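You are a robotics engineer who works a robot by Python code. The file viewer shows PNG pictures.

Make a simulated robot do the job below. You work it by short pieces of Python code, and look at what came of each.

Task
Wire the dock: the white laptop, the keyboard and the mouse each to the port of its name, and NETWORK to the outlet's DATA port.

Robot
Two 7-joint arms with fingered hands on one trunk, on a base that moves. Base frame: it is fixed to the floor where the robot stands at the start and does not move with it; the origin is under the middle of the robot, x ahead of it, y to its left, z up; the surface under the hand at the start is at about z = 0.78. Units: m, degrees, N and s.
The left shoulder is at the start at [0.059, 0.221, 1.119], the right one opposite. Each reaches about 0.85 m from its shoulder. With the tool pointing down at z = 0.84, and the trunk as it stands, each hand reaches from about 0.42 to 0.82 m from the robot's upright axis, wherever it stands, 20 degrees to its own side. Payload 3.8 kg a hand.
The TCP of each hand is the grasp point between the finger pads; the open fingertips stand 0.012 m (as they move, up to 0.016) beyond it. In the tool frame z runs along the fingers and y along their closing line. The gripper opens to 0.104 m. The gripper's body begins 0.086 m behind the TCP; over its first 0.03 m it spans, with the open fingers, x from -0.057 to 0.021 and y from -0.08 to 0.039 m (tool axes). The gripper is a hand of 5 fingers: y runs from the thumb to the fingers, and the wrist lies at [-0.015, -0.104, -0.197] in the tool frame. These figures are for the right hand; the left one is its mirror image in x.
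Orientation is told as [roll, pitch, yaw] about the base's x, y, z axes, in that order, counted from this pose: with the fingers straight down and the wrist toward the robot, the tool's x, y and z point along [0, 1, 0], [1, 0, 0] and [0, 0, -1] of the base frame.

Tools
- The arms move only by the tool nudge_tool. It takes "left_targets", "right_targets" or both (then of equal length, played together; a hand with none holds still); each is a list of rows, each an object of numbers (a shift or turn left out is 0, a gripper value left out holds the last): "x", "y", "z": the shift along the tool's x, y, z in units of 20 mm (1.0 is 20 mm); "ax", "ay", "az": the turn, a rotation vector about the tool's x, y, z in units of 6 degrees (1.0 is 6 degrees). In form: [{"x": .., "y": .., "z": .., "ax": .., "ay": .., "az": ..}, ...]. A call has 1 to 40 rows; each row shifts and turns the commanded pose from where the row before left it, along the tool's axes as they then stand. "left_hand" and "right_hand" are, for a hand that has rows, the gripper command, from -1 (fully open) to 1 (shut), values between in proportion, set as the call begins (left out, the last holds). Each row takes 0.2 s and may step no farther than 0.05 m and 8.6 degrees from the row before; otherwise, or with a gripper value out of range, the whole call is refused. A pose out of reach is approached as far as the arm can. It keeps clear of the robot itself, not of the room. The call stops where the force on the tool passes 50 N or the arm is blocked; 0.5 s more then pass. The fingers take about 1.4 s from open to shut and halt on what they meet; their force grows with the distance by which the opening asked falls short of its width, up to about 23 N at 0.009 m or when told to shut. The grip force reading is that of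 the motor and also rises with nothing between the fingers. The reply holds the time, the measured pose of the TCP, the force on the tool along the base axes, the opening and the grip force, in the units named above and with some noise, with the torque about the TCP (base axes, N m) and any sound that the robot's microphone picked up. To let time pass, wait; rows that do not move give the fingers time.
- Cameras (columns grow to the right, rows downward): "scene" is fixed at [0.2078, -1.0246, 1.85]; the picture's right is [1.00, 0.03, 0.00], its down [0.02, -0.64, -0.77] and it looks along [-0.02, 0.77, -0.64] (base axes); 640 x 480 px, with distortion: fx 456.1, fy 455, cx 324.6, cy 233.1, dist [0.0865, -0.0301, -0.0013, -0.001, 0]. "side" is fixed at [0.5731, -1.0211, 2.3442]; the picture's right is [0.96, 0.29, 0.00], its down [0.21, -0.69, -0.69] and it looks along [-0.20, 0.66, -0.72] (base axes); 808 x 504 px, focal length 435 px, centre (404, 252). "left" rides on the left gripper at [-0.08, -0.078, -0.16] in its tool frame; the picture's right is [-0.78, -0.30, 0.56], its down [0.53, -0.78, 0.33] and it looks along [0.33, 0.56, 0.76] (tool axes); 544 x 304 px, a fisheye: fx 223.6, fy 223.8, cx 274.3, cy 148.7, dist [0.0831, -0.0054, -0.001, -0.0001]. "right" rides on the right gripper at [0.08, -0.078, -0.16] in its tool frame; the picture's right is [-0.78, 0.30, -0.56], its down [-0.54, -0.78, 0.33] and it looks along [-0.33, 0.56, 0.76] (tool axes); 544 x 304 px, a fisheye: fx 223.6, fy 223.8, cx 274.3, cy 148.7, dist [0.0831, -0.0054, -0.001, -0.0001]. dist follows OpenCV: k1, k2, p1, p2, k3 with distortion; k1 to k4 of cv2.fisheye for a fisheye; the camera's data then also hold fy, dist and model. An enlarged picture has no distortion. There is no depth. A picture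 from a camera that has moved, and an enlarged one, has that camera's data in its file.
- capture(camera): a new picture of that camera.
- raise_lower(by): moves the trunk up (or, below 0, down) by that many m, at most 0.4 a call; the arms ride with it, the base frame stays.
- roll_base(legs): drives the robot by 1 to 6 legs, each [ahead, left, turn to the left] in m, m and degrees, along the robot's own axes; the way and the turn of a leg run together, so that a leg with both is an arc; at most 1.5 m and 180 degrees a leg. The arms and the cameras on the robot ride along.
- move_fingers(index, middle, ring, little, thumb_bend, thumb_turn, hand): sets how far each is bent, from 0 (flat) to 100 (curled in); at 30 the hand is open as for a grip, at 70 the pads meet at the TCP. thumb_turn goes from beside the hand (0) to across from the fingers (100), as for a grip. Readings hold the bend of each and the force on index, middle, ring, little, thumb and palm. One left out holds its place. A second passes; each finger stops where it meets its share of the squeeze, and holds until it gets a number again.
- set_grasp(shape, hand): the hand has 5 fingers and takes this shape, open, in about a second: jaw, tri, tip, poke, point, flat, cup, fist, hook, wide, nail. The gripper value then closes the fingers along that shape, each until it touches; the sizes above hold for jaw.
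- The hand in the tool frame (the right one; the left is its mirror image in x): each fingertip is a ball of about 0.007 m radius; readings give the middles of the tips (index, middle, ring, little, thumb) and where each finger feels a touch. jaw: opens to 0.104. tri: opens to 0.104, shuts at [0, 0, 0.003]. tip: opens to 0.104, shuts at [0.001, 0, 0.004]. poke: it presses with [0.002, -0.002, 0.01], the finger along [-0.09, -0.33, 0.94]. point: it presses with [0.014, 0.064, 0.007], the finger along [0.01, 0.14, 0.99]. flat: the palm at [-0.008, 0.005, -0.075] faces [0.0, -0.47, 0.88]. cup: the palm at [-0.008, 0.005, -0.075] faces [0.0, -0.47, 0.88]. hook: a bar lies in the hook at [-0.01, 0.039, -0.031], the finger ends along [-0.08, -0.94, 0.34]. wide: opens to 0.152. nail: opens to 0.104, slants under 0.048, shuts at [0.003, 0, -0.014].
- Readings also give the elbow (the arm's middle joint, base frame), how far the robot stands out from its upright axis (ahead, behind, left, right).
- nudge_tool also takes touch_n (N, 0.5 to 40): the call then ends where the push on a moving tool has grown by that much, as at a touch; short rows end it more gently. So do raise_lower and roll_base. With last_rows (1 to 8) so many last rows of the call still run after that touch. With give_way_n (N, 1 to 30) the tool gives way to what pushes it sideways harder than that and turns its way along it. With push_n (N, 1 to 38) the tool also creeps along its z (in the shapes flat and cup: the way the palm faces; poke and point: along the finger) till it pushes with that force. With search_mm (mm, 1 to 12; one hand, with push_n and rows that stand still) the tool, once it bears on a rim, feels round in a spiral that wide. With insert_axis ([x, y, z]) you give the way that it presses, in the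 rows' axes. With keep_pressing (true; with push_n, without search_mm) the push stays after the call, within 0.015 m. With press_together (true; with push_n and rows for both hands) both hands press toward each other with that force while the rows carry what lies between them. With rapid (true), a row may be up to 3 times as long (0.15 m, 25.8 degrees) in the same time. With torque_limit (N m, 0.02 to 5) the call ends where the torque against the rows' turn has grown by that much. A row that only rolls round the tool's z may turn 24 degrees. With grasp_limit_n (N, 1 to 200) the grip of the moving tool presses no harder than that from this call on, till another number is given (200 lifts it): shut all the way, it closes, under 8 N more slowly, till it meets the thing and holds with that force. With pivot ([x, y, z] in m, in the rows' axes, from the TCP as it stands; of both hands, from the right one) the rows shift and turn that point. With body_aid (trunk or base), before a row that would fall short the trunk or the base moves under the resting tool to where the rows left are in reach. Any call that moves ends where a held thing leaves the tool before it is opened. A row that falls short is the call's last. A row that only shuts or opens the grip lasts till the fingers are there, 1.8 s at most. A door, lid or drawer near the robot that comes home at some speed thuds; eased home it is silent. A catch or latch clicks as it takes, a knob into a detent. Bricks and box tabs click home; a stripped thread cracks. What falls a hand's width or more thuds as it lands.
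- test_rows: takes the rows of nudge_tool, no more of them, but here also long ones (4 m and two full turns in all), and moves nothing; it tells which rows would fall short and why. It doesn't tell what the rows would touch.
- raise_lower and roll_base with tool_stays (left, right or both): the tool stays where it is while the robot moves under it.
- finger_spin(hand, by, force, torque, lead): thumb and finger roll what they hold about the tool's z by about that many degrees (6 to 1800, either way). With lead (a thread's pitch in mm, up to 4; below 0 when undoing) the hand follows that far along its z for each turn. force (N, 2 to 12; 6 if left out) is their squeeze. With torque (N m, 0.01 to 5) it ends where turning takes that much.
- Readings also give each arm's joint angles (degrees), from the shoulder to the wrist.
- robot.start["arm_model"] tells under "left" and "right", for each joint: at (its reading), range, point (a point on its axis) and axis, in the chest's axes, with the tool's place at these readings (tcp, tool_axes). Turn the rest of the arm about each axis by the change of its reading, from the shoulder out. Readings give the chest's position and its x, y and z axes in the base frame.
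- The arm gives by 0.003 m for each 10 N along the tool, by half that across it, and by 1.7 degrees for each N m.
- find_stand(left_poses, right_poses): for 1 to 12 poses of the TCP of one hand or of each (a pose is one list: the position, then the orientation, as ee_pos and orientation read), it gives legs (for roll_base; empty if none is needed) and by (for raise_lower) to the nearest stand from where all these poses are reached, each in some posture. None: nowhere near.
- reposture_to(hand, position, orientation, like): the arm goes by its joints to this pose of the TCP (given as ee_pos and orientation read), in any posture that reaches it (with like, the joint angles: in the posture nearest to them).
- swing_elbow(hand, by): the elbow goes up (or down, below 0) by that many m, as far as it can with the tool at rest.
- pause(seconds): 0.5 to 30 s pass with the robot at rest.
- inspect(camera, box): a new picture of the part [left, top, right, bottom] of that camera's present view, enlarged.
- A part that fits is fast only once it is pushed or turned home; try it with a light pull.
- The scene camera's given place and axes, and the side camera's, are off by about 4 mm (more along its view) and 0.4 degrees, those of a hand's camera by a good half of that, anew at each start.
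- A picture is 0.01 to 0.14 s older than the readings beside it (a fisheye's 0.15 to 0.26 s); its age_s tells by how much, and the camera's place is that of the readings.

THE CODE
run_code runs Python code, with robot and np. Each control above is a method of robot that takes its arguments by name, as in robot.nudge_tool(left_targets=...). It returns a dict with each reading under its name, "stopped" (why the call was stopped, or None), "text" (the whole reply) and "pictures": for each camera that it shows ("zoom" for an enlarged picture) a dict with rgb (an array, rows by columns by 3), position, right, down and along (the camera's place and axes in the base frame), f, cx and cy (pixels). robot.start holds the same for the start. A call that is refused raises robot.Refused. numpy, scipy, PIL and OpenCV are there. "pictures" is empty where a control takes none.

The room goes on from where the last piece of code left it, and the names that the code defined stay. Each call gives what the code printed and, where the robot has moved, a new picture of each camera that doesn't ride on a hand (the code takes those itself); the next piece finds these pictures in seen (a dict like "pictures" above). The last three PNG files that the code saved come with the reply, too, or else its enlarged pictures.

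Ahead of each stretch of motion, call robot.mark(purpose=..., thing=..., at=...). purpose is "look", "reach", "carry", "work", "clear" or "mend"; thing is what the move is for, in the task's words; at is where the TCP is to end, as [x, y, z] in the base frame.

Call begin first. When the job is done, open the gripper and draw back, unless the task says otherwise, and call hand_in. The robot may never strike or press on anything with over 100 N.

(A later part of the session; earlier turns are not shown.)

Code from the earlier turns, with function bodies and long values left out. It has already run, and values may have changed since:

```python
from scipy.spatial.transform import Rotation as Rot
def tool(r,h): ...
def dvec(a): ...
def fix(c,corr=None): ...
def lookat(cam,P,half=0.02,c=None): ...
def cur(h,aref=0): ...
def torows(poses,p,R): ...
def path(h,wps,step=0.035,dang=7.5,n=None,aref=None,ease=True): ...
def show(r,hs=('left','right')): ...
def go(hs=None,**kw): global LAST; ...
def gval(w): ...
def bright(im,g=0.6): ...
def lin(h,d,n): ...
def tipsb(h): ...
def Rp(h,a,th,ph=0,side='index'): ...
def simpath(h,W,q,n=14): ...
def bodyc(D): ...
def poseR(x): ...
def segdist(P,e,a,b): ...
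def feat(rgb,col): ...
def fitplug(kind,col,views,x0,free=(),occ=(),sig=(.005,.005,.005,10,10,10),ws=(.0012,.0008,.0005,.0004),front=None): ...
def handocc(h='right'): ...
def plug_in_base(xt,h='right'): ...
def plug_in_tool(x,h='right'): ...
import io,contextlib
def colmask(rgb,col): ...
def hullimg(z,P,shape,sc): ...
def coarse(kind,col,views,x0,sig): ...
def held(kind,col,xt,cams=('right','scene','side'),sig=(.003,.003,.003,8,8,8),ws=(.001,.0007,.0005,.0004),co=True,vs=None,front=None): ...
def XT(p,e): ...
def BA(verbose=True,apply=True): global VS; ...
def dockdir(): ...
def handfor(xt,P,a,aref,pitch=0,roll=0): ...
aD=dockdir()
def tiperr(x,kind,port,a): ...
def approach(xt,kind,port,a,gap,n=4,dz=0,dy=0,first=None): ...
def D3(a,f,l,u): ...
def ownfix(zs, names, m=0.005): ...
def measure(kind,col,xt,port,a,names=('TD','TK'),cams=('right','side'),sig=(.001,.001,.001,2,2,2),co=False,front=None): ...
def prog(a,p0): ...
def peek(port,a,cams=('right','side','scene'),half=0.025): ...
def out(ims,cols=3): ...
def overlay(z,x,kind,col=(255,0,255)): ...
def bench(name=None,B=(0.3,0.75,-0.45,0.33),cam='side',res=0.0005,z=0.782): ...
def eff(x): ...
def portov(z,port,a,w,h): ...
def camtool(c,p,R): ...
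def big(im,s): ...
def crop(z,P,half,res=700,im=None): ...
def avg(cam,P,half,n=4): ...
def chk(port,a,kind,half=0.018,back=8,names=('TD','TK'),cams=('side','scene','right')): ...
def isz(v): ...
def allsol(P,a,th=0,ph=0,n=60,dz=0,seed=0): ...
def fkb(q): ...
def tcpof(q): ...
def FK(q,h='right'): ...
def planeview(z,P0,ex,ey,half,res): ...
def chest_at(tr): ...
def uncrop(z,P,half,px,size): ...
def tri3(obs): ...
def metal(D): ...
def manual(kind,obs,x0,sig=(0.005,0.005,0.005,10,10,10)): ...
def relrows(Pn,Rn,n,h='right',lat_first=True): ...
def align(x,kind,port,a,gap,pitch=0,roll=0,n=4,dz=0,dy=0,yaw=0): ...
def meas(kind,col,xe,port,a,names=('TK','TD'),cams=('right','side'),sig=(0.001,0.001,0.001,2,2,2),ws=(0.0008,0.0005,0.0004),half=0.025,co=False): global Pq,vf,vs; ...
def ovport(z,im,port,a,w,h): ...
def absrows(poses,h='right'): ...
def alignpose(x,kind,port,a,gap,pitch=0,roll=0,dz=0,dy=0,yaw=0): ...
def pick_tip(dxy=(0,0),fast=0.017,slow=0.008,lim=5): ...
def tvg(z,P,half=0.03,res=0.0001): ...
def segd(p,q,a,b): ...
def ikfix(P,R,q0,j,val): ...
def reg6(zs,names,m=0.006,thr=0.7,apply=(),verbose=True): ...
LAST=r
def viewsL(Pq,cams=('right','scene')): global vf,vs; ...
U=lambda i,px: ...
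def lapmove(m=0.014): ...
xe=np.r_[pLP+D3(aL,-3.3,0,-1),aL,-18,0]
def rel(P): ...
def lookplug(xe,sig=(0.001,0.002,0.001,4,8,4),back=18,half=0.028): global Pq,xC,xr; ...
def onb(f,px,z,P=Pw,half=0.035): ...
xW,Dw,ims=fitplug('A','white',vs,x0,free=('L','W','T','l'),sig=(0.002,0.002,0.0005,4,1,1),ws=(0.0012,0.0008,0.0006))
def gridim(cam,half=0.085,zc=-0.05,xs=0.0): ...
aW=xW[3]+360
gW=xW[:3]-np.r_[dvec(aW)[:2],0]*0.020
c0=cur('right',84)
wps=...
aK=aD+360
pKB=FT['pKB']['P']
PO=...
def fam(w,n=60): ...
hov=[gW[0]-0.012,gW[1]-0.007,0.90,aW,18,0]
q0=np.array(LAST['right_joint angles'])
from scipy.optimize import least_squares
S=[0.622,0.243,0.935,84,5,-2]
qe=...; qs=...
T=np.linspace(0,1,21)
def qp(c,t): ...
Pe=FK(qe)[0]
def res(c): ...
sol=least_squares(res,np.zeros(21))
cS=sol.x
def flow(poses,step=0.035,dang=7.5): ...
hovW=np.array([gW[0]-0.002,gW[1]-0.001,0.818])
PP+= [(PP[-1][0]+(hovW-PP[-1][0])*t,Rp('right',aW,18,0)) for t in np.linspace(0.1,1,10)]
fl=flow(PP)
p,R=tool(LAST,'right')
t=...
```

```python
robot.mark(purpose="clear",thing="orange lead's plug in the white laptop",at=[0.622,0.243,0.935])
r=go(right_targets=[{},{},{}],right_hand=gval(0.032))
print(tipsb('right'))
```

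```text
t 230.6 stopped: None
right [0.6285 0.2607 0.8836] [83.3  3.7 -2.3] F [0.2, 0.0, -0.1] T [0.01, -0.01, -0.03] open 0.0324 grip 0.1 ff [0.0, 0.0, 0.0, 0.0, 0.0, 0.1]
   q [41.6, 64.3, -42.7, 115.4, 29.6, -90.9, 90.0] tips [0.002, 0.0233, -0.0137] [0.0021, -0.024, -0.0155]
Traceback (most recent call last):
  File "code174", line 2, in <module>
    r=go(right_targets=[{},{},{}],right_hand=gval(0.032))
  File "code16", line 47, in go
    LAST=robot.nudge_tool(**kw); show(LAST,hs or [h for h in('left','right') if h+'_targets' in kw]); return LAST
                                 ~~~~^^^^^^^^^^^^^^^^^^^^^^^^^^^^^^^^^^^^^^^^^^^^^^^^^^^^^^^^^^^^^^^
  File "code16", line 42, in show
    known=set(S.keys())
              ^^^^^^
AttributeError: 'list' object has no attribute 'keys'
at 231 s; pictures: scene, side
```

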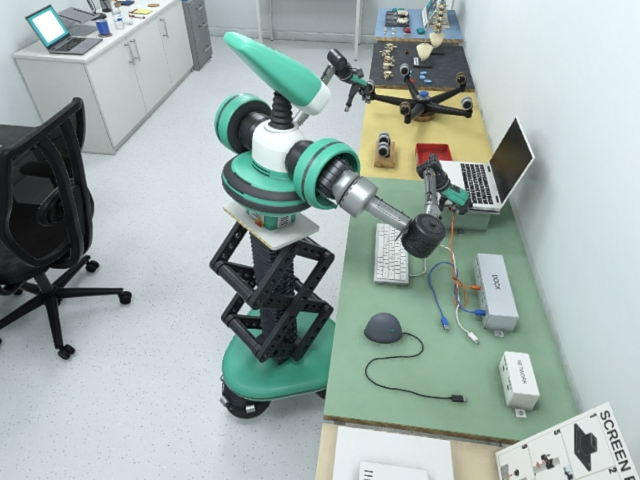

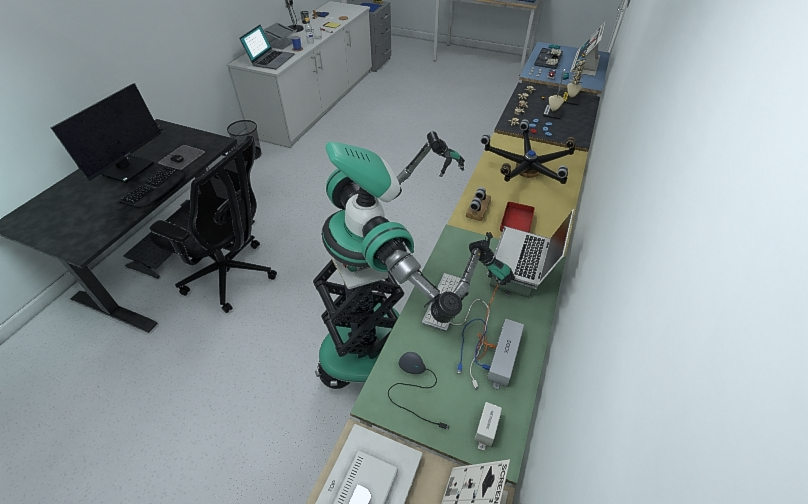

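```python
S_lift=list(S); S=robot.start
import types,dis
mine={'A','T','W','res','R','p','t','o','sol','qs','qe','q0','c0','f0','fr','re','x0','hov','am','PO','poses','wps','rows','PP','Pe','fl','im','ims','z','P','J','q','r_','r','c','f','k','w','s','Pw','Dw','xh','p0','flow','fam','qp','cS','onb','gridim','Image','ImageDraw'}
def gl(code):
    o_=set(i.argval for i in dis.get_instructions(code) if i.opname=='LOAD_GLOBAL')
    for c_ in code.co_consts:
        if isinstance(c_,types.CodeType): o_|=gl(c_)
    return o_
for n_,f_ in list(globals().items()):
    if isinstance(f_,types.FunctionType) and f_.__globals__ is globals():
        u_=gl(f_.__code__)&mine
        if u_ and n_ not in('res','qp','gridim','onb'): print(n_,u_)
show(LAST,['right'])
```

```text
mg {'q0'}
t 230.6 stopped: None
right [0.6285 0.2607 0.8836] [83.3  3.7 -2.3] F [0.2, 0.0, -0.1] T [0.01, -0.01, -0.03] open 0.0324 grip 0.1 ff [0.0, 0.0, 0.0, 0.0, 0.0, 0.1]
   q [41.6, 64.3, -42.7, 115.4, 29.6, -90.9, 90.0] tips [0.002, 0.0233, -0.0137] [0.0021, -0.024, -0.0155]
   left_mean force: [0.13, 0.16, -0.02]
   right_mean force: [-0.16, 0.72, -0.38]
   right joints allow a turn about the tool's z of: [90.0, -240.0]
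   robot x, y, heading: [0.0223, 0.1705, 43.2]
   chest position: [0.0251, 0.1728, 1.1722]
at 231 s; pictures: none, as the robot has not moved
```

```python
r=go(right_targets=path('right',[[0.627,0.255,0.905,83.5,4,-2.3],S_lift],aref=84))
LAST=robot.set_grasp(shape='tip',hand='right'); show(LAST,['right'])
hovW=np.array([gW[0]-0.003,gW[1]-0.002,0.83])
PP=[FK(qp(cS,t_))[:2] for t_ in np.linspace(0,1,80)]
PP+= [(PP[-1][0]+(hovW-PP[-1][0])*t_,Rp('right',aW,18,0)) for t_ in np.linspace(0.1,1,10)]
p,R=tool(LAST,'right'); PP[0]=(p,R); rows=torows(flow(PP),p,R)
tt_=robot.test_rows(right_targets=rows)['text']; print(tt_)
if 'every row' in tt_:
    robot.mark(purpose="reach",thing="keyboard's white plug",at=[float(gW[0]),float(gW[1]),0.792])
    r=go(right_targets=rows,right_hand=gval(0.025))
```

```text
t 231.5 stopped: None
right [0.6212 0.2452 0.9328] [83.7  4.8 -2.1] F [0.9, -0.4, 0.2] T [0.0, -0.01, 0.01] open 0.0324 grip 0.1 ff [0.0, 0.0, 0.1, 0.1, 0.0, 0.0]
   q [42.2, 70.4, -37.2, 121.5, 36.9, -93.4, 89.0] tips [0.002, 0.0233, -0.0137] [0.0021, -0.024, -0.0155]
   right joints allow a turn about the tool's z of: [90.0, -240.0]
   robot x, y, heading: [0.0223, 0.1704, 43.2]
   chest position: [0.0251, 0.1728, 1.1722]
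t 232.4 stopped: None
right [0.6215 0.2452 0.9328] [83.7  4.8 -2.1] F [-0.1, 0.0, 0.7] T [0.01, -0.01, 0.0] open 0.0971 grip 0.0 ff [0.1, 0.0, 0.0, 0.0, 0.1, 0.1]
   q [42.2, 70.3, -37.2, 121.4, 36.9, -93.5, 88.9] tips [0.0001, 0.0562, 0.0026] [0.0014, -0.0582, 0.0019]
   robot x, y, heading: [0.0223, 0.1704, 43.2]
   chest position: [0.0258, 0.173, 1.1712]
every row is in reach
right fingertips at the last pose, as now bent (base frame): [[0.559, -0.221, 0.827], [0.6, -0.172, 0.872], [0.595, -0.154, 0.875], [0.589, -0.142, 0.878], [0.661, -0.166, 0.828]]
t 239.6 stopped: None
right [ 0.6095 -0.1929  0.8299] [-61.2  17.9   0.1] F [-0.4, -0.3, 0.8] T [-0.04, 0.02, 0.0] open 0.0252 grip 0.1 ff [0.0, 0.0, 0.1, 0.0, 0.1, 0.1]
   q [-3.7, 107.5, -38.2, 85.1, -79.1, 82.8, 7.3] tips [0.0006, 0.0183, 0.0037] [0.0004, -0.02, 0.0036]
   right joints allow a turn about the tool's z of: [340.0, -110.0]
   robot x, y, heading: [0.0223, 0.1704, 43.2]
   chest position: [0.0259, 0.1729, 1.1715]
at 240 s; pictures: scene, side
```

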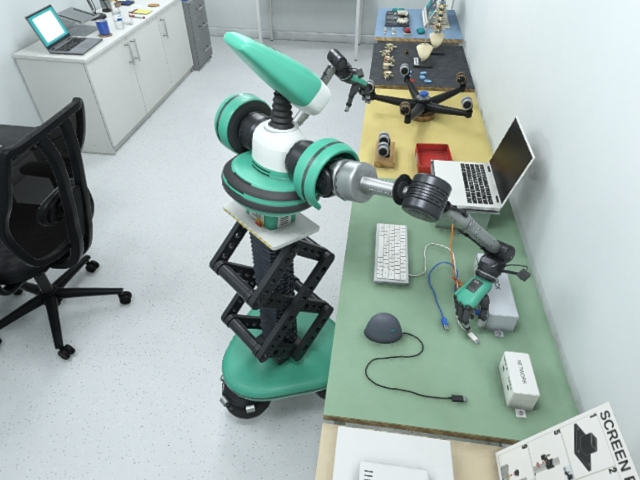

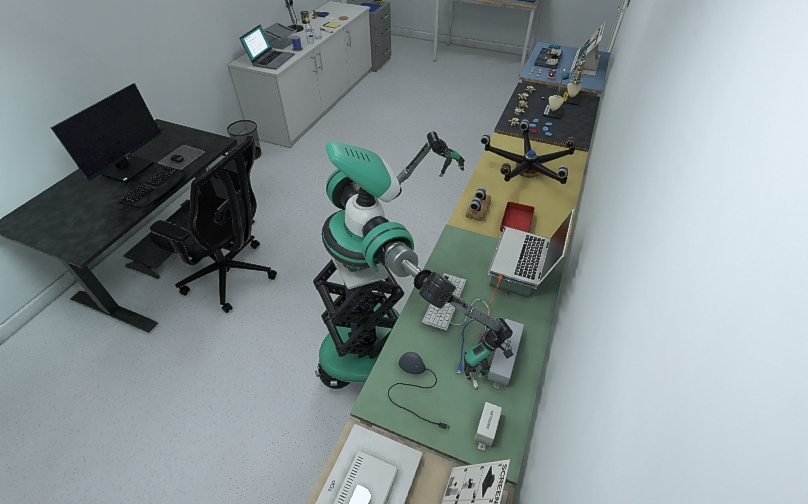

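```python
Pq=xW[:3]-poseR(xW)[:,0]*0.008
vr=lookat('right',Pq,0.03)
xW2,Dw,ims=fitplug('A','white',[vr],np.r_[xW[:2],0.7837,xW[3],0,0],occ=handocc('right'),sig=(0.003,0.003,0.0003,3,0.5,0.5),ws=(0.003,0.0015,0.0008,0.0005))
p,R=tool(LAST,'right'); Pc=p+R@np.array([0,-0.02,-0.02])
out(ims+[bright(crop(fix(lookat(c_,Pc,0.06)),Pc,0.06)) for c_ in ('scene','side','right')],2)
print(xW2,tipsb('right'))
```

```text
plug [ 0.6201 -0.2046  0.7836] yaw,pitch,roll [-60.7  -0.    0.1] sd [0.11 0.08 0.3 ] [0.5 0.5 0.5] n [56] med 0.52 {}
[  0.6201  -0.2046   0.7836 -60.6861  -0.0011   0.1164] [[ 0.5943 -0.2032  0.8265]
 [ 0.6277 -0.1846  0.8266]]
at 240 s; pictures: v109.png
```

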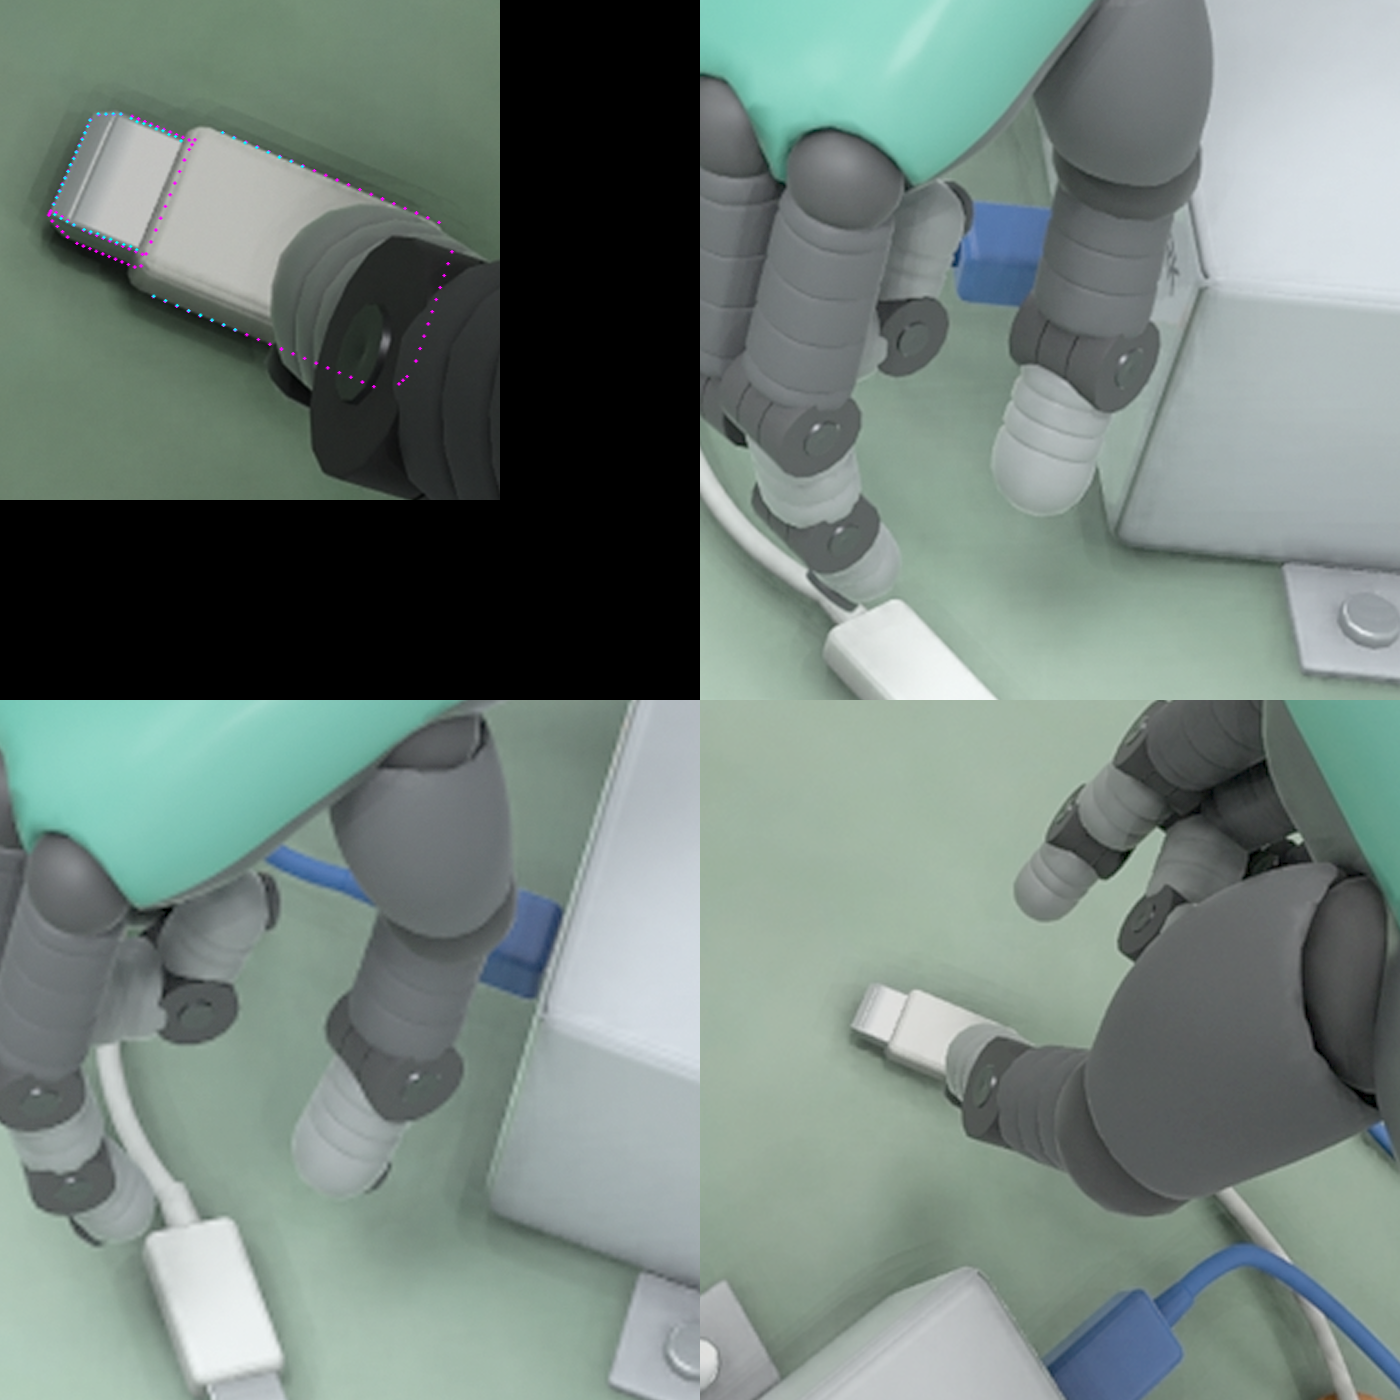

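```python
fs=fix(lookat('scene',Pc,0.06)); fd=fix(lookat('side',Pc,0.06))
def T2(a_,b_): 
    P3,e=tri3([(fs,uncrop(fs,Pc,0.06,a_,700)),(fd,uncrop(fd,Pc,0.06,b_,700))]); return np.array(P3),e
pts={'corner':((508,280),(543,318)),'MCP':((428,175),(445,205)),'IP':((385,355),(395,360)),'meta':((425,70),(420,120)),'ttip':((345,465),(345,450)),'itip':((158,560),(115,505))}
Q={k:T2(*v) for k,v in pts.items()}
for k,(P3,e) in Q.items(): print(k,np.round(P3,4),np.round(R.T@(P3-p),4),e)
tb=tipsb('right'); off=(Q['ttip'][0]-tb[1]+Q['itip'][0]-tb[0])/2; print('true-reading',off)
g2=xW2[:3]-poseR(xW2)[:,0]*0.020; mid=tb.mean(0); print('shift',g2-mid)
sh=np.r_[(g2-mid)[:2],-0.039]
for k,rr in (('MCP',0.012),('IP',0.011),('meta',0.015)):
    d=Q[k][0]+sh-Q['corner'][0]; u=np.array([d@dvec(aD),d@dvec(aD+90),d[2]]); print(k,np.round(u,4),np.linalg.norm(np.array([min(u[0],0),min(u[1],0),max(u[2],0)]))-rr)
```

```text
corner [ 0.6531 -0.1629  0.8489] [ 0.0008 -0.0527 -0.0196] [0.25, 0.25]
MCP [ 0.6338 -0.1634  0.8753] [ 0.0004 -0.0356 -0.0475] [0.5, 0.5]
IP [ 0.6315 -0.1747  0.8441] [-0.0007 -0.028  -0.0151] [0.05, 0.05]
meta [ 0.6265 -0.1658  0.9027] [ 0.0075 -0.0281 -0.0741] [0.64, 0.64]
ttip [ 0.6269 -0.1832  0.8268] [-0.0011 -0.0199  0.003 ] [0.15, 0.15]
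itip [ 0.5925 -0.2037  0.8271] [0.0004 0.0201 0.003 ] [0.29, 0.29]
true-reading [-0.0013  0.0004  0.0004]
shift [-0.0008  0.0068 -0.043 ]
MCP [-0.0206  0.0043 -0.0127] 0.008605765351286519
IP [-0.0217 -0.0073 -0.0439] 0.011923295490203729
meta [-0.0276  0.0011  0.0148] 0.016328627730135763
at 240 s; pictures: 1452_zoom.png, 1454_zoom.png
```

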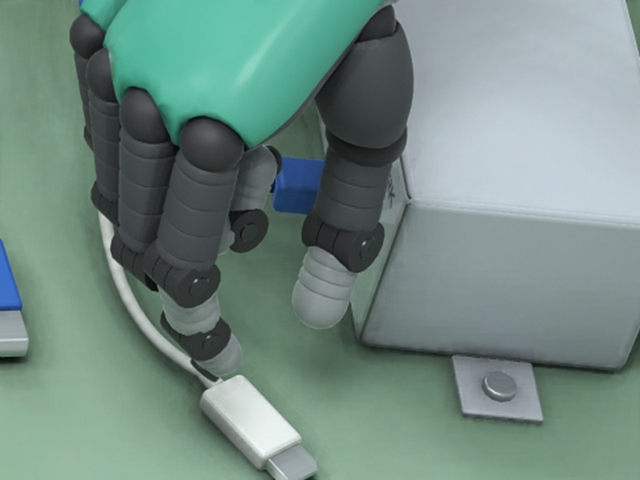

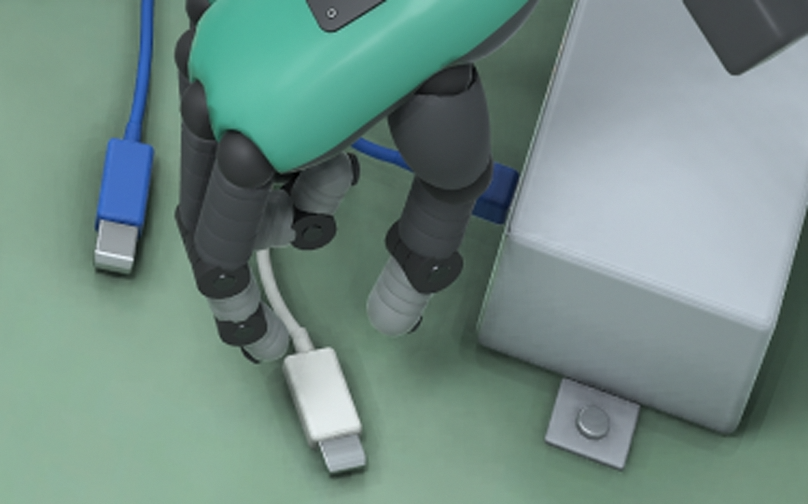

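```python
rows=lin('right',[-0.0007,0.0057,-0.020],2)+lin('right',[0,0,-0.014],2)+lin('right',[0,0,-0.009],7)
r=go(right_targets=rows,touch_n=2.5)
print(tipsb('right'))
if r['stopped']:
    r=go(right_targets=[{}],right_hand=1,grasp_limit_n=5)
    ff=LAST['right_finger forces']
    if min(ff[0],ff[4])<3: r=go(right_targets=[{},{}])
Pc=np.r_[gW[:2],0.787]+dvec(aW)*0.008
out([bright(crop(fix(lookat(c_,Pc,0.03)),Pc,0.03)) for c_ in ('scene','side','right')],3)
```

```text
t 242.6 stopped: stopped in row 10 (right hand): the force on the tool changed by as much as was asked; the commanded pose now lies on the row's line, as far along as the tool got
right [ 0.6068 -0.1873  0.7921] [-61.2  17.8   0.2] F [-0.2, -0.1, 1.1] T [0.02, -0.03, 0.04] open 0.0266 grip 0.0 ff [0.0, 0.0, 0.1, 0.0, 1.0, 0.1]
   q [-6.8, 99.5, -32.4, 81.9, -85.7, 84.4, 9.6] tips [0.0006, 0.0183, 0.0037] [0.0004, -0.02, 0.0036]
   right_touch: [-, -, -, -, [-0.0053, -0.0226, 0.0109]]
   right joints allow a turn about the tool's z of: [320.0, -110.0]
   robot x, y, heading: [0.0224, 0.1704, 43.2]
   chest position: [0.0257, 0.1729, 1.1715]
   stopped in row 10 (right hand): the force on the tool changed by as much as was asked; the commanded pose now lies on the row's line, as far along as the tool got
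[[ 0.5916 -0.1976  0.7887]
 [ 0.625  -0.179   0.7889]]
t 244.2 stopped: None
right [ 0.6066 -0.1874  0.7924] [-61.2  17.9   0.2] F [0.7, -0.7, 1.1] T [0.02, 0.01, 0.04] open 0.0121 grip 3.2 ff [3.2, 0.0, 0.0, 0.0, 4.2, 0.0]
   q [-6.9, 99.5, -32.5, 81.8, -85.7, 84.4, 9.5] tips [0.0005, 0.0133, 0.004] [0.0007, -0.0135, 0.0034]
   left_mean force: [-0.14, -0.04, 0.13]
   right_mean force: [0.13, 0.36, 1.75]
   right_touch: [[-0.0001, 0.0082, 0.0052], -, -, -, [-0.0011, -0.0096, 0.0059]]
   right joints allow a turn about the tool's z of: [320.0, -110.0]
   robot x, y, heading: [0.0223, 0.1704, 43.2]
   chest position: [0.0255, 0.1731, 1.1715]
at 244 s; pictures: scene, side, v110.png
```

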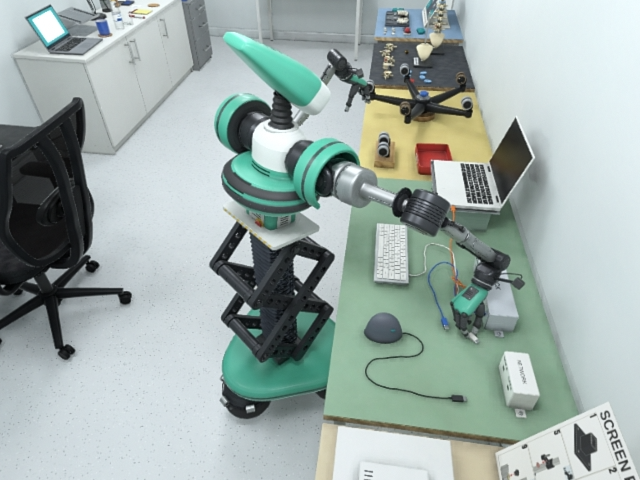

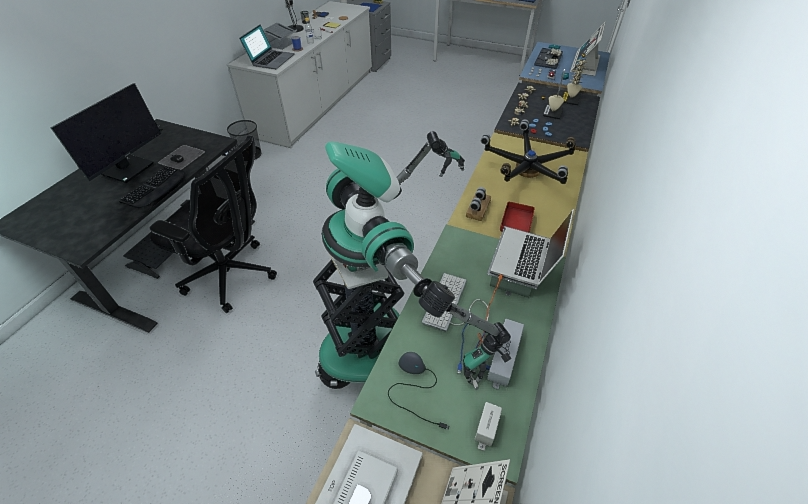

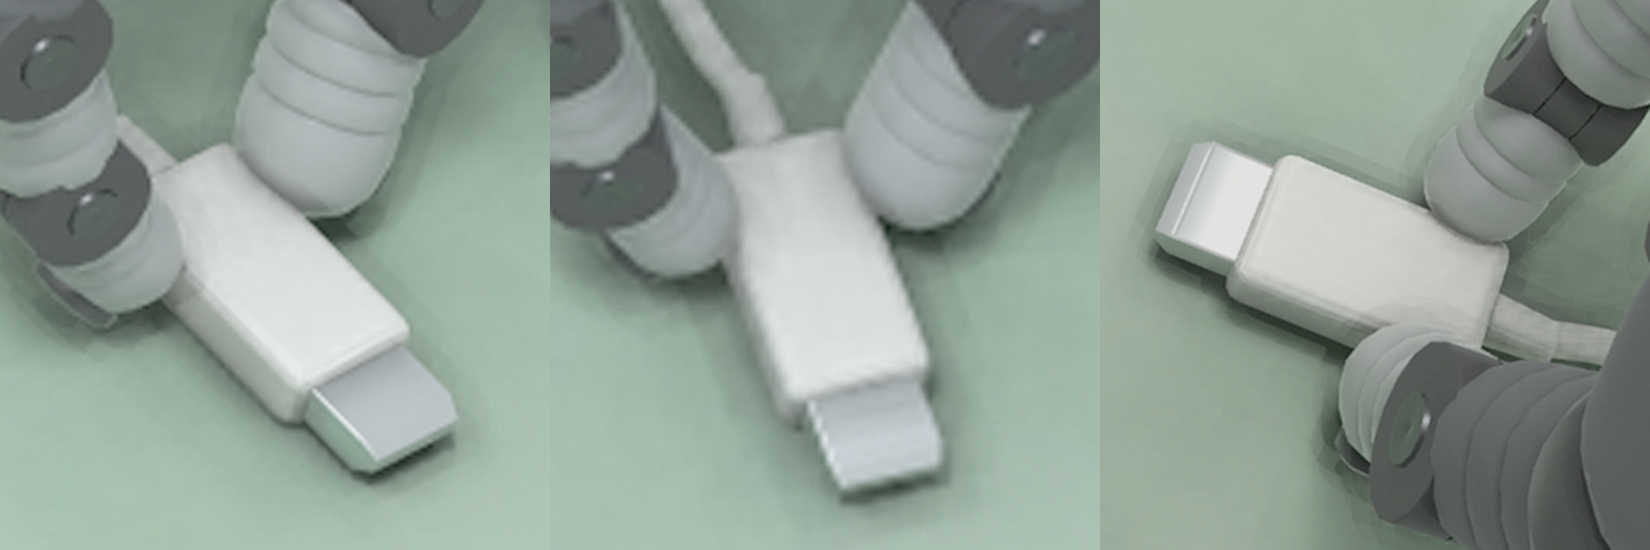

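```python
c1=cur('right',aW); p,R=tool(LAST,'right'); piv=p+R@np.array([0,0,0.0037])
Rn=Rp('right',aW,2,0); pn=piv-Rn@np.array([0,0,0.0037])+np.r_[dvec(aW)[:2]*0.0005,0.0002]
r=go(right_targets=relrows(pn,Rn,3),right_hand=gval(0.019))
r=go(right_targets=lin('right',[0,0,-0.006],6),touch_n=3.5)
print(tipsb('right'))
if r['stopped']:
    r=go(right_targets=[{}],right_hand=1,grasp_limit_n=5)
    ff=LAST['right_finger forces']
    if min(ff[0],ff[4])<2.5: r=go(right_targets=[{},{}])
print(tipsb('right'))
out([bright(crop(fix(lookat(c_,Pc,0.03)),Pc,0.03)) for c_ in ('scene','side','right')],3)
```

```text
t 245.3 stopped: None
right [ 0.6074 -0.1902  0.7934] [-61.8   2.1  -0.1] F [-0.1, 0.0, 0.5] T [0.0, -0.02, 0.0] open 0.0173 grip 0.0 ff [0.0, 0.0, 0.1, 0.1, 0.0, 0.1]
   q [-4.0, 97.3, -34.0, 70.7, -74.2, 87.4, -10.6] tips [0.001, 0.0168, 0.0036] [0.0007, -0.017, 0.0025]
   right joints allow a turn about the tool's z of: [190.0, -120.0]
   robot x, y, heading: [0.0223, 0.1704, 43.2]
   chest position: [0.0258, 0.1729, 1.1715]
t 246.4 stopped: stopped in row 3 (right hand): the force on the tool changed by as much as was asked; the commanded pose now lies on the row's line, as far along as the tool got
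right [ 0.6074 -0.1897  0.7931] [-61.9   2.1  -0.1] F [0.1, -0.2, 1.2] T [0.0, 0.0, -0.03] open 0.0172 grip 0.1 ff [0.4, 0.0, 0.1, 0.2, 0.6, 0.0]
   q [-4.1, 97.2, -33.9, 70.8, -74.5, 87.4, -10.4] tips [-0.0005, 0.0167, 0.0038] [-0.0001, -0.0168, 0.0033]
   right_touch: [[0.004, 0.0177, 0.0129], -, -, -, [0.0027, -0.0212, 0.0124]]
   right joints allow a turn about the tool's z of: [190.0, -120.0]
   robot x, y, heading: [0.0224, 0.1704, 43.2]
   chest position: [0.0256, 0.173, 1.1715]
   stopped in row 3 (right hand): the force on the tool changed by as much as was asked; the commanded pose now lies on the row's line, as far along as the tool got
[[ 0.5925 -0.1973  0.7893]
 [ 0.6222 -0.1818  0.7898]]
t 247.2 stopped: None
right [ 0.6083 -0.1883  0.7927] [-61.7   2.   -0.1] F [0.4, -0.3, 1.4] T [0.0, 0.0, -0.02] open 0.0122 grip 5.2 ff [4.4, 0.0, 0.1, 0.1, 5.3, 0.0]
   q [-4.1, 97.2, -33.9, 70.8, -74.5, 87.4, -10.4] tips [0.0012, 0.0125, 0.0035] [-0.0001, -0.0142, 0.0028]
   left_mean force: [0.25, -0.25, -0.16]
   right_mean force: [-0.02, 0.49, 1.49]
   right_touch: [[0.0018, 0.0079, 0.004], -, -, -, [0.0009, -0.0093, 0.0056]]
   right joints allow a turn about the tool's z of: [190.0, -120.0]
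   robot x, y, heading: [0.0223, 0.1705, 43.2]
   chest position: [0.0257, 0.173, 1.1715]
[[ 0.5979 -0.1954  0.7893]
 [ 0.6208 -0.1816  0.7899]]
at 247 s; pictures: scene, side, v111.png
```

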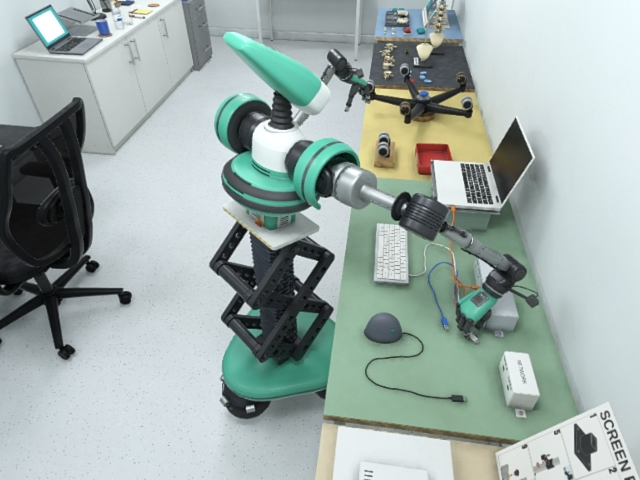

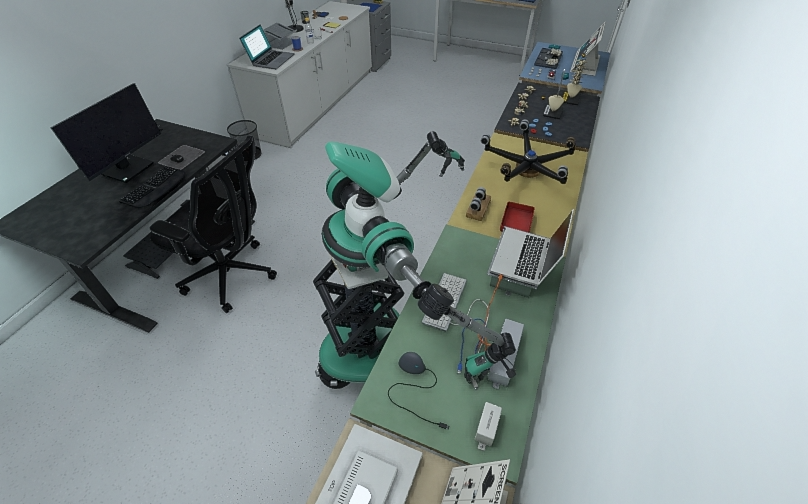

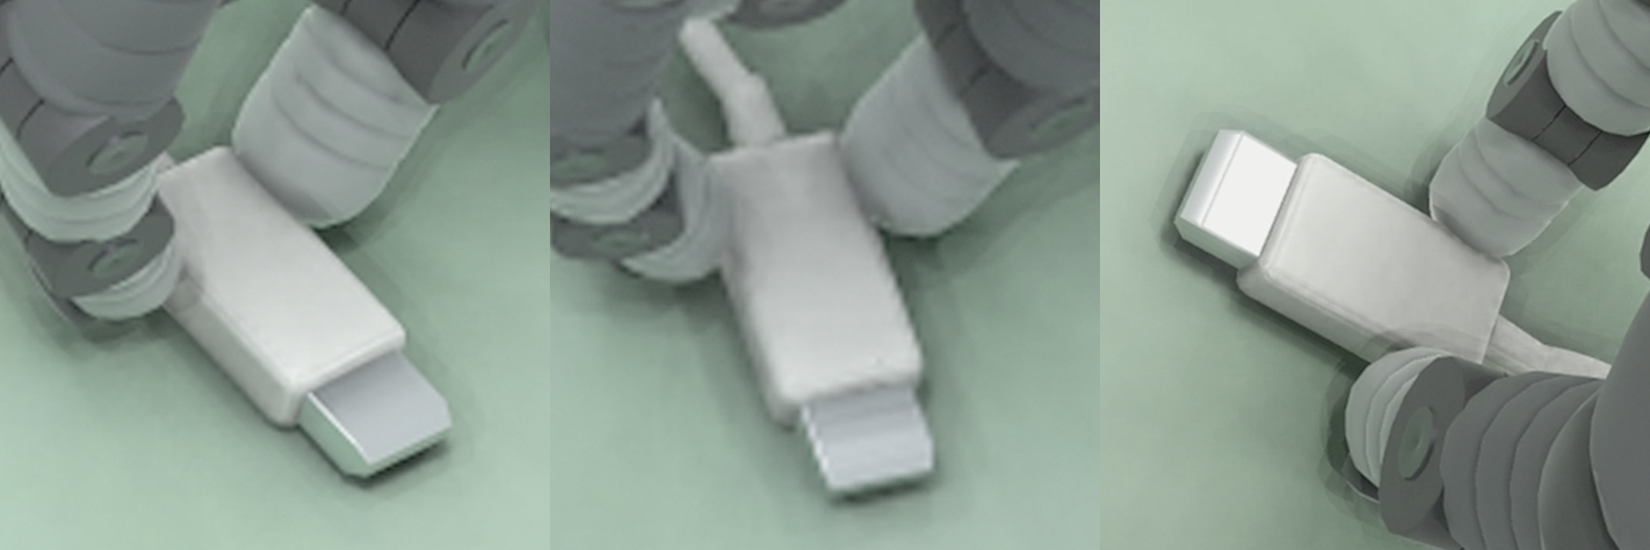

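```python
robot.mark(purpose="carry",thing="keyboard's white plug to the KEYBOARD port",at=[0.626,-0.081,0.826])
r=go(right_targets=lin('right',[0,0,0.006],2)+lin('right',[-0.001,0.002,0.010],2))
Pc=Pc+[0,0,0.014]
out([bright(crop(fix(lookat(c_,Pc,0.03)),Pc,0.03)) for c_ in ('scene','side','right')],3)
```

```text
t 248.4 stopped: None
right [ 0.6069 -0.1859  0.8099] [-61.7   2.    0. ] F [0.3, 0.0, -0.6] T [0.03, 0.0, -0.01] open 0.0097 grip 4.8 ff [5.0, 0.0, 0.0, 0.0, 4.9, 0.0]
   q [-3.3, 101.2, -36.7, 73.5, -70.8, 86.3, -10.5] tips [-0.0001, 0.0126, 0.0042] [-0.0001, -0.0142, 0.0028]
   right_touch: [[0.0004, 0.0083, 0.004], -, -, -, [-0.0003, -0.0086, 0.0045]]
   right joints allow a turn about the tool's z of: [190.0, -120.0]
   robot x, y, heading: [0.0223, 0.1705, 43.2]
   chest position: [0.0257, 0.173, 1.1715]
at 248 s; pictures: scene, side, v112.png
```

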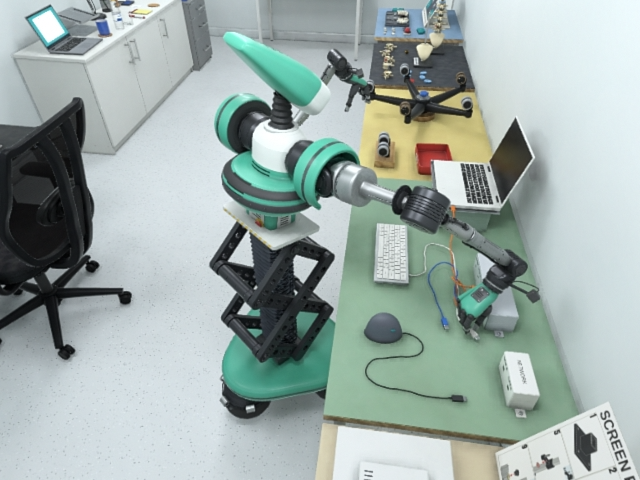

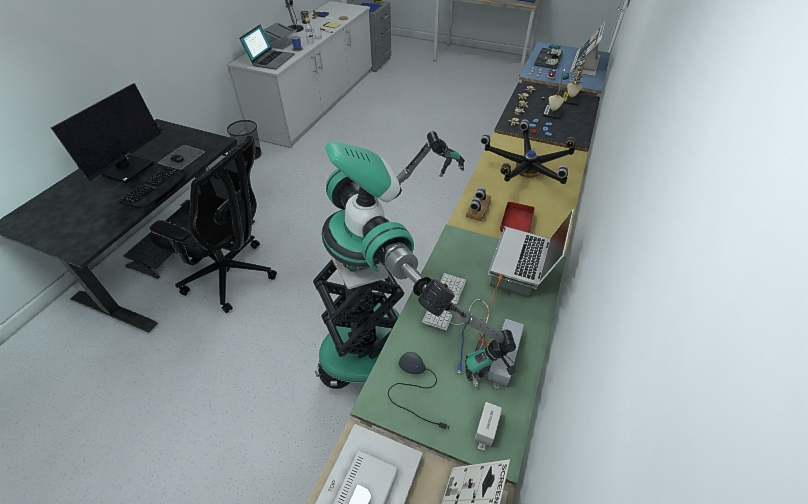

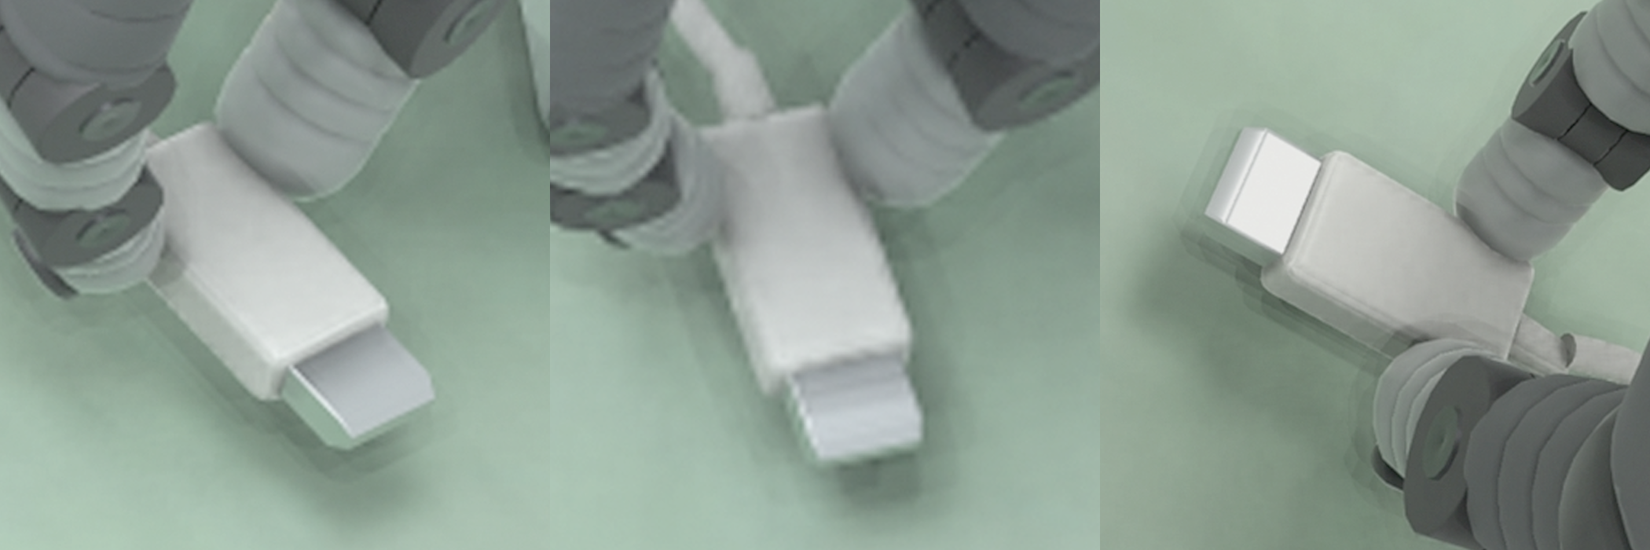

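```python
p,R=tool(LAST,'right')
x0=np.r_[p+R@np.array([0.0195,-0.001,0.008]),-62,0,0]
Pq=x0[:3]-poseR(x0)[:,0]*0.004
vr=lookat('right',Pq,0.025)
xh1,Dw,ims=fitplug('A','white',[vr],x0,occ=handocc('right'),sig=(0.002,0.002,0.001,3,4,3),ws=(0.002,0.0012,0.0008,0.0005))
v2=[avg(c_,Pq,0.03,2) for c_ in ('scene','side')]
xh2,Dw,ims2=fitplug('A','white',v2,x0,occ=handocc('right'),sig=(0.002,0.002,0.002,3,5,4),ws=(0.002,0.0012,0.0008,0.0005))
out(ims+ims2,3)
for x_ in (xh1,xh2):
    xt_=plug_in_tool(x_); print(np.round(xt_[0]*1000,1),np.round(Rot.from_matrix(xt_[1]).as_euler('ZYX',degrees=True),1))
```

```text
plug [ 0.6161 -0.2033  0.8028] yaw,pitch,roll [-61.6   1.2   1.4] sd [0.46 0.15 0.84] [1.  2.3 1.6] n [53] med 0.39 {}
plug [ 0.6149 -0.2014  0.8032] yaw,pitch,roll [-64.1   5.1  -3.2] sd [0.17 0.45 0.42] [1.3 3.4 3.2] n [17, 23] med 0.57 {}
in tool [19.3955  0.0932  7.8279] [0.1 3.2 1.4]
[19.4  0.1  7.8] [  -0.1   -3.2 -178.6]
in tool [17.199   0.3404  7.2913] [-2.4  7.1 -3.3]
[17.2  0.3  7.3] [  2.4  -7.1 176.7]
at 248 s; pictures: v113.png
```

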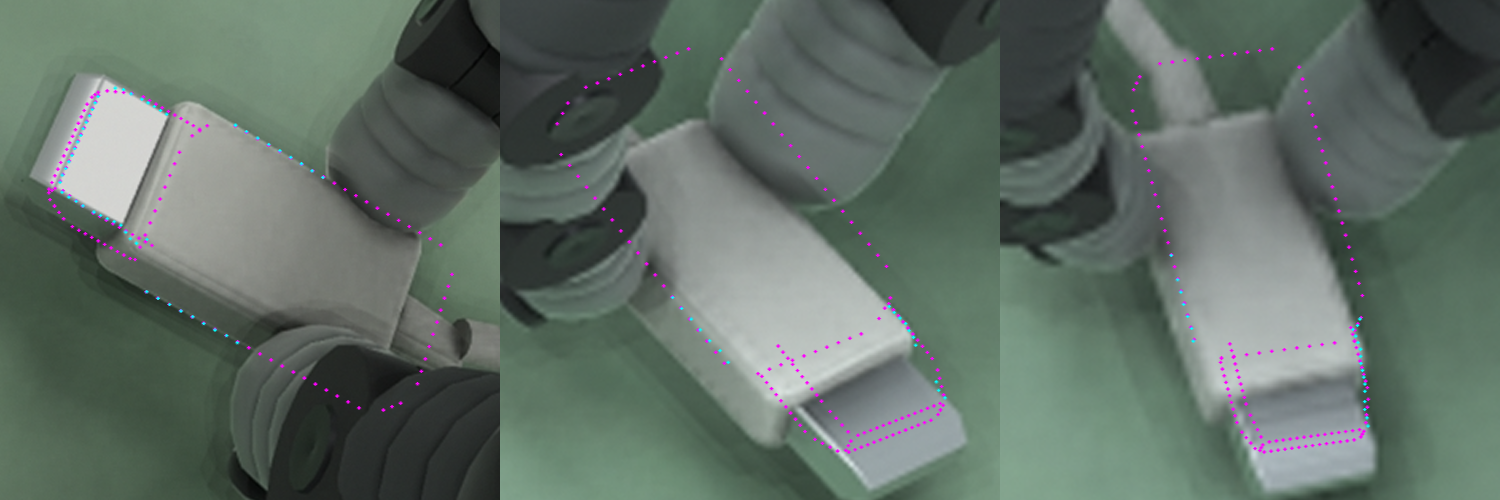

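```python
x0=np.r_[p+R@np.array([0.0222,-0.001,0.0088]),-62,0,0]
xh1,Dw,ims=fitplug('A','white',[vr],x0,occ=handocc('right'),sig=(0.002,0.002,0.001,3,4,3),ws=(0.0012,0.0008,0.0005))
x0=np.r_[p+R@np.array([0.0215,0.000,0.0088])+[-0.001,0,0],-62,0,0]
xh2,Dw,ims2=fitplug('A','white',v2,x0,occ=handocc('right'),sig=(0.002,0.002,0.002,3,5,4),ws=(0.0015,0.0012,0.0008,0.0005))
out(ims+ims2,3)
for x_ in (xh1,xh2): xt_=plug_in_tool(x_)
```

```text
plug [ 0.6171 -0.2058  0.802 ] yaw,pitch,roll [-60.5  -1.6   1.5] sd [0.45 0.08 0.81] [0.6 0.9 1.3] n [67] med 0.64 {}
plug [ 0.6161 -0.2053  0.8004] yaw,pitch,roll [-61.8  -1.1   1.8] sd [0.07 0.16 0.22] [0.4 0.6 1. ] n [69, 68] med 0.18 {}
in tool [22.0547  0.4156  8.6617] [1.2 0.4 1.6]
in tool [21.0843  1.1208 10.1943] [-0.1  0.9  1.8]
at 248 s; pictures: v114.png
```

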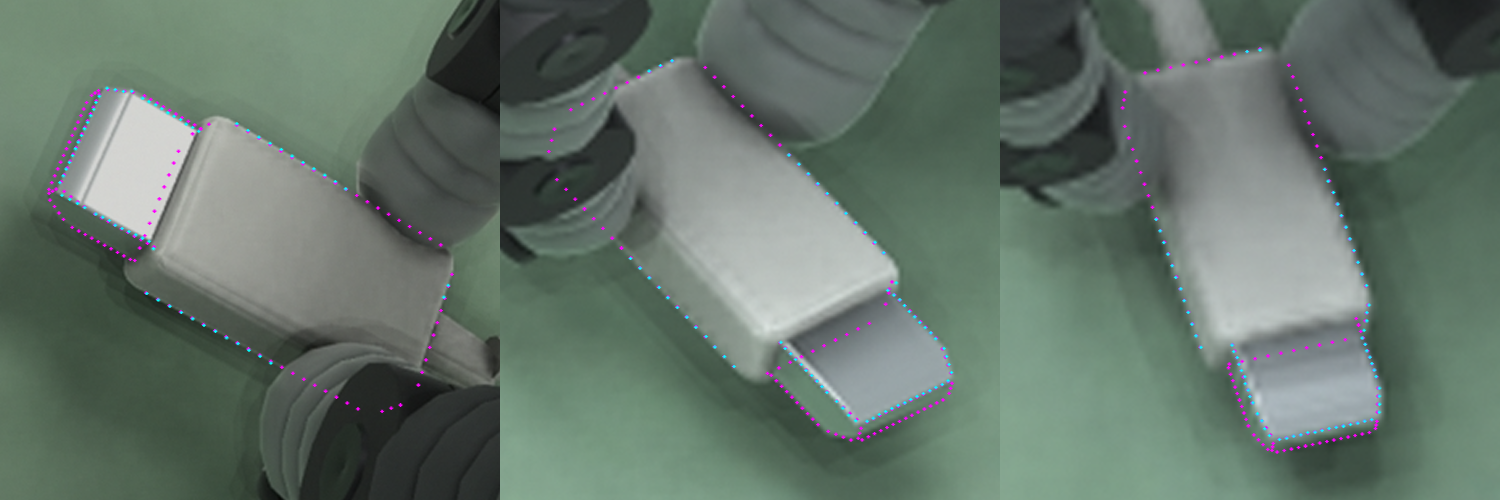

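```python
XT['white']=plug_in_tool(xh2)
hK=handfor(XT['white'],pKB+D3(aK,-10-9,0,1),aK,aK); print(hK)
wps=[[0.598,-0.168,0.838,310,2,0],[0.592,-0.130,0.852,335,2,-1],[0.600,-0.092,0.845,351,1,-1.5],list(hK)]
rows=path('right',wps,step=0.016,dang=6,aref=300); print(len(rows)); print(robot.test_rows(right_targets=rows)['text'])
r=go(right_targets=rows)
xe=plug_in_base(XT['white']); Pq=xe[:3]-poseR(xe)[:,0]*0.006
out([bright(crop(fix(lookat(c_,Pq,0.04)),Pq,0.04)) for c_ in ('scene','side','right')],3)
```

```text
in tool [21.0843  1.1208 10.1943] [-0.1  0.9  1.8]
Traceback (most recent call last):
  File "code184", line 1, in <module>
    XT['white']=plug_in_tool(xh2)
    ~~^^^^^^^^^
TypeError: 'function' object does not support item assignment
at 248 s; pictures: none, as the robot has not moved
```

```python
xtW=plug_in_tool(xh2)
hK=handfor(xtW,pKB+D3(aK,-10-9,0,1),aK,aK); print(hK)
wps=[[0.598,-0.168,0.838,310,2,0],[0.592,-0.130,0.852,335,2,-1],[0.600,-0.092,0.845,351,1,-1.5],list(hK)]
rows=path('right',wps,step=0.016,dang=6,aref=300); print(len(rows)); tt_=robot.test_rows(right_targets=rows)['text']; print(tt_)
assert 'every row' in tt_ and abs(hK[4])<5 and abs(hK[5])<5 and abs(hK[3]-aK)<5
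r=go(right_targets=rows)
xe=plug_in_base(xtW); Pq=xe[:3]-poseR(xe)[:,0]*0.006
out([bright(crop(fix(lookat(c_,Pq,0.04)),Pq,0.04)) for c_ in ('scene','side','right')],3)
```

```text
in tool [21.0843  1.1208 10.1943] [-0.1  0.9  1.8]
[  0.6196  -0.0788   0.8288 354.2751   0.8514  -1.8027]
13
every row is in reach
right fingertips at the last pose, as now bent (base frame): [[0.618, -0.093, 0.823], [0.611, -0.074, 0.883], [0.595, -0.069, 0.89], [0.584, -0.068, 0.895], [0.621, -0.066, 0.823]]
t 251.4 stopped: None
right [ 0.619  -0.0798  0.8255] [-5.6  0.7 -1.6] F [-0.5, 0.4, -0.1] T [0.01, 0.01, 0.0] open 0.0097 grip 4.7 ff [5.1, 0.0, 0.1, 0.0, 4.9, 0.0]
   q [-10.9, 110.7, -24.7, 102.9, -97.4, 78.7, -24.4] tips [-0.0001, 0.0126, 0.0042] [-0.0001, -0.0142, 0.0028]
   right_touch: [[0.0007, 0.0077, 0.004], -, -, -, [0.0003, -0.0083, 0.0042]]
   right joints allow a turn about the tool's z of: [260.0, -240.0]
   robot x, y, heading: [0.0223, 0.1704, 43.2]
   chest position: [0.0259, 0.173, 1.1715]
at 251 s; pictures: scene, side, v115.png
```

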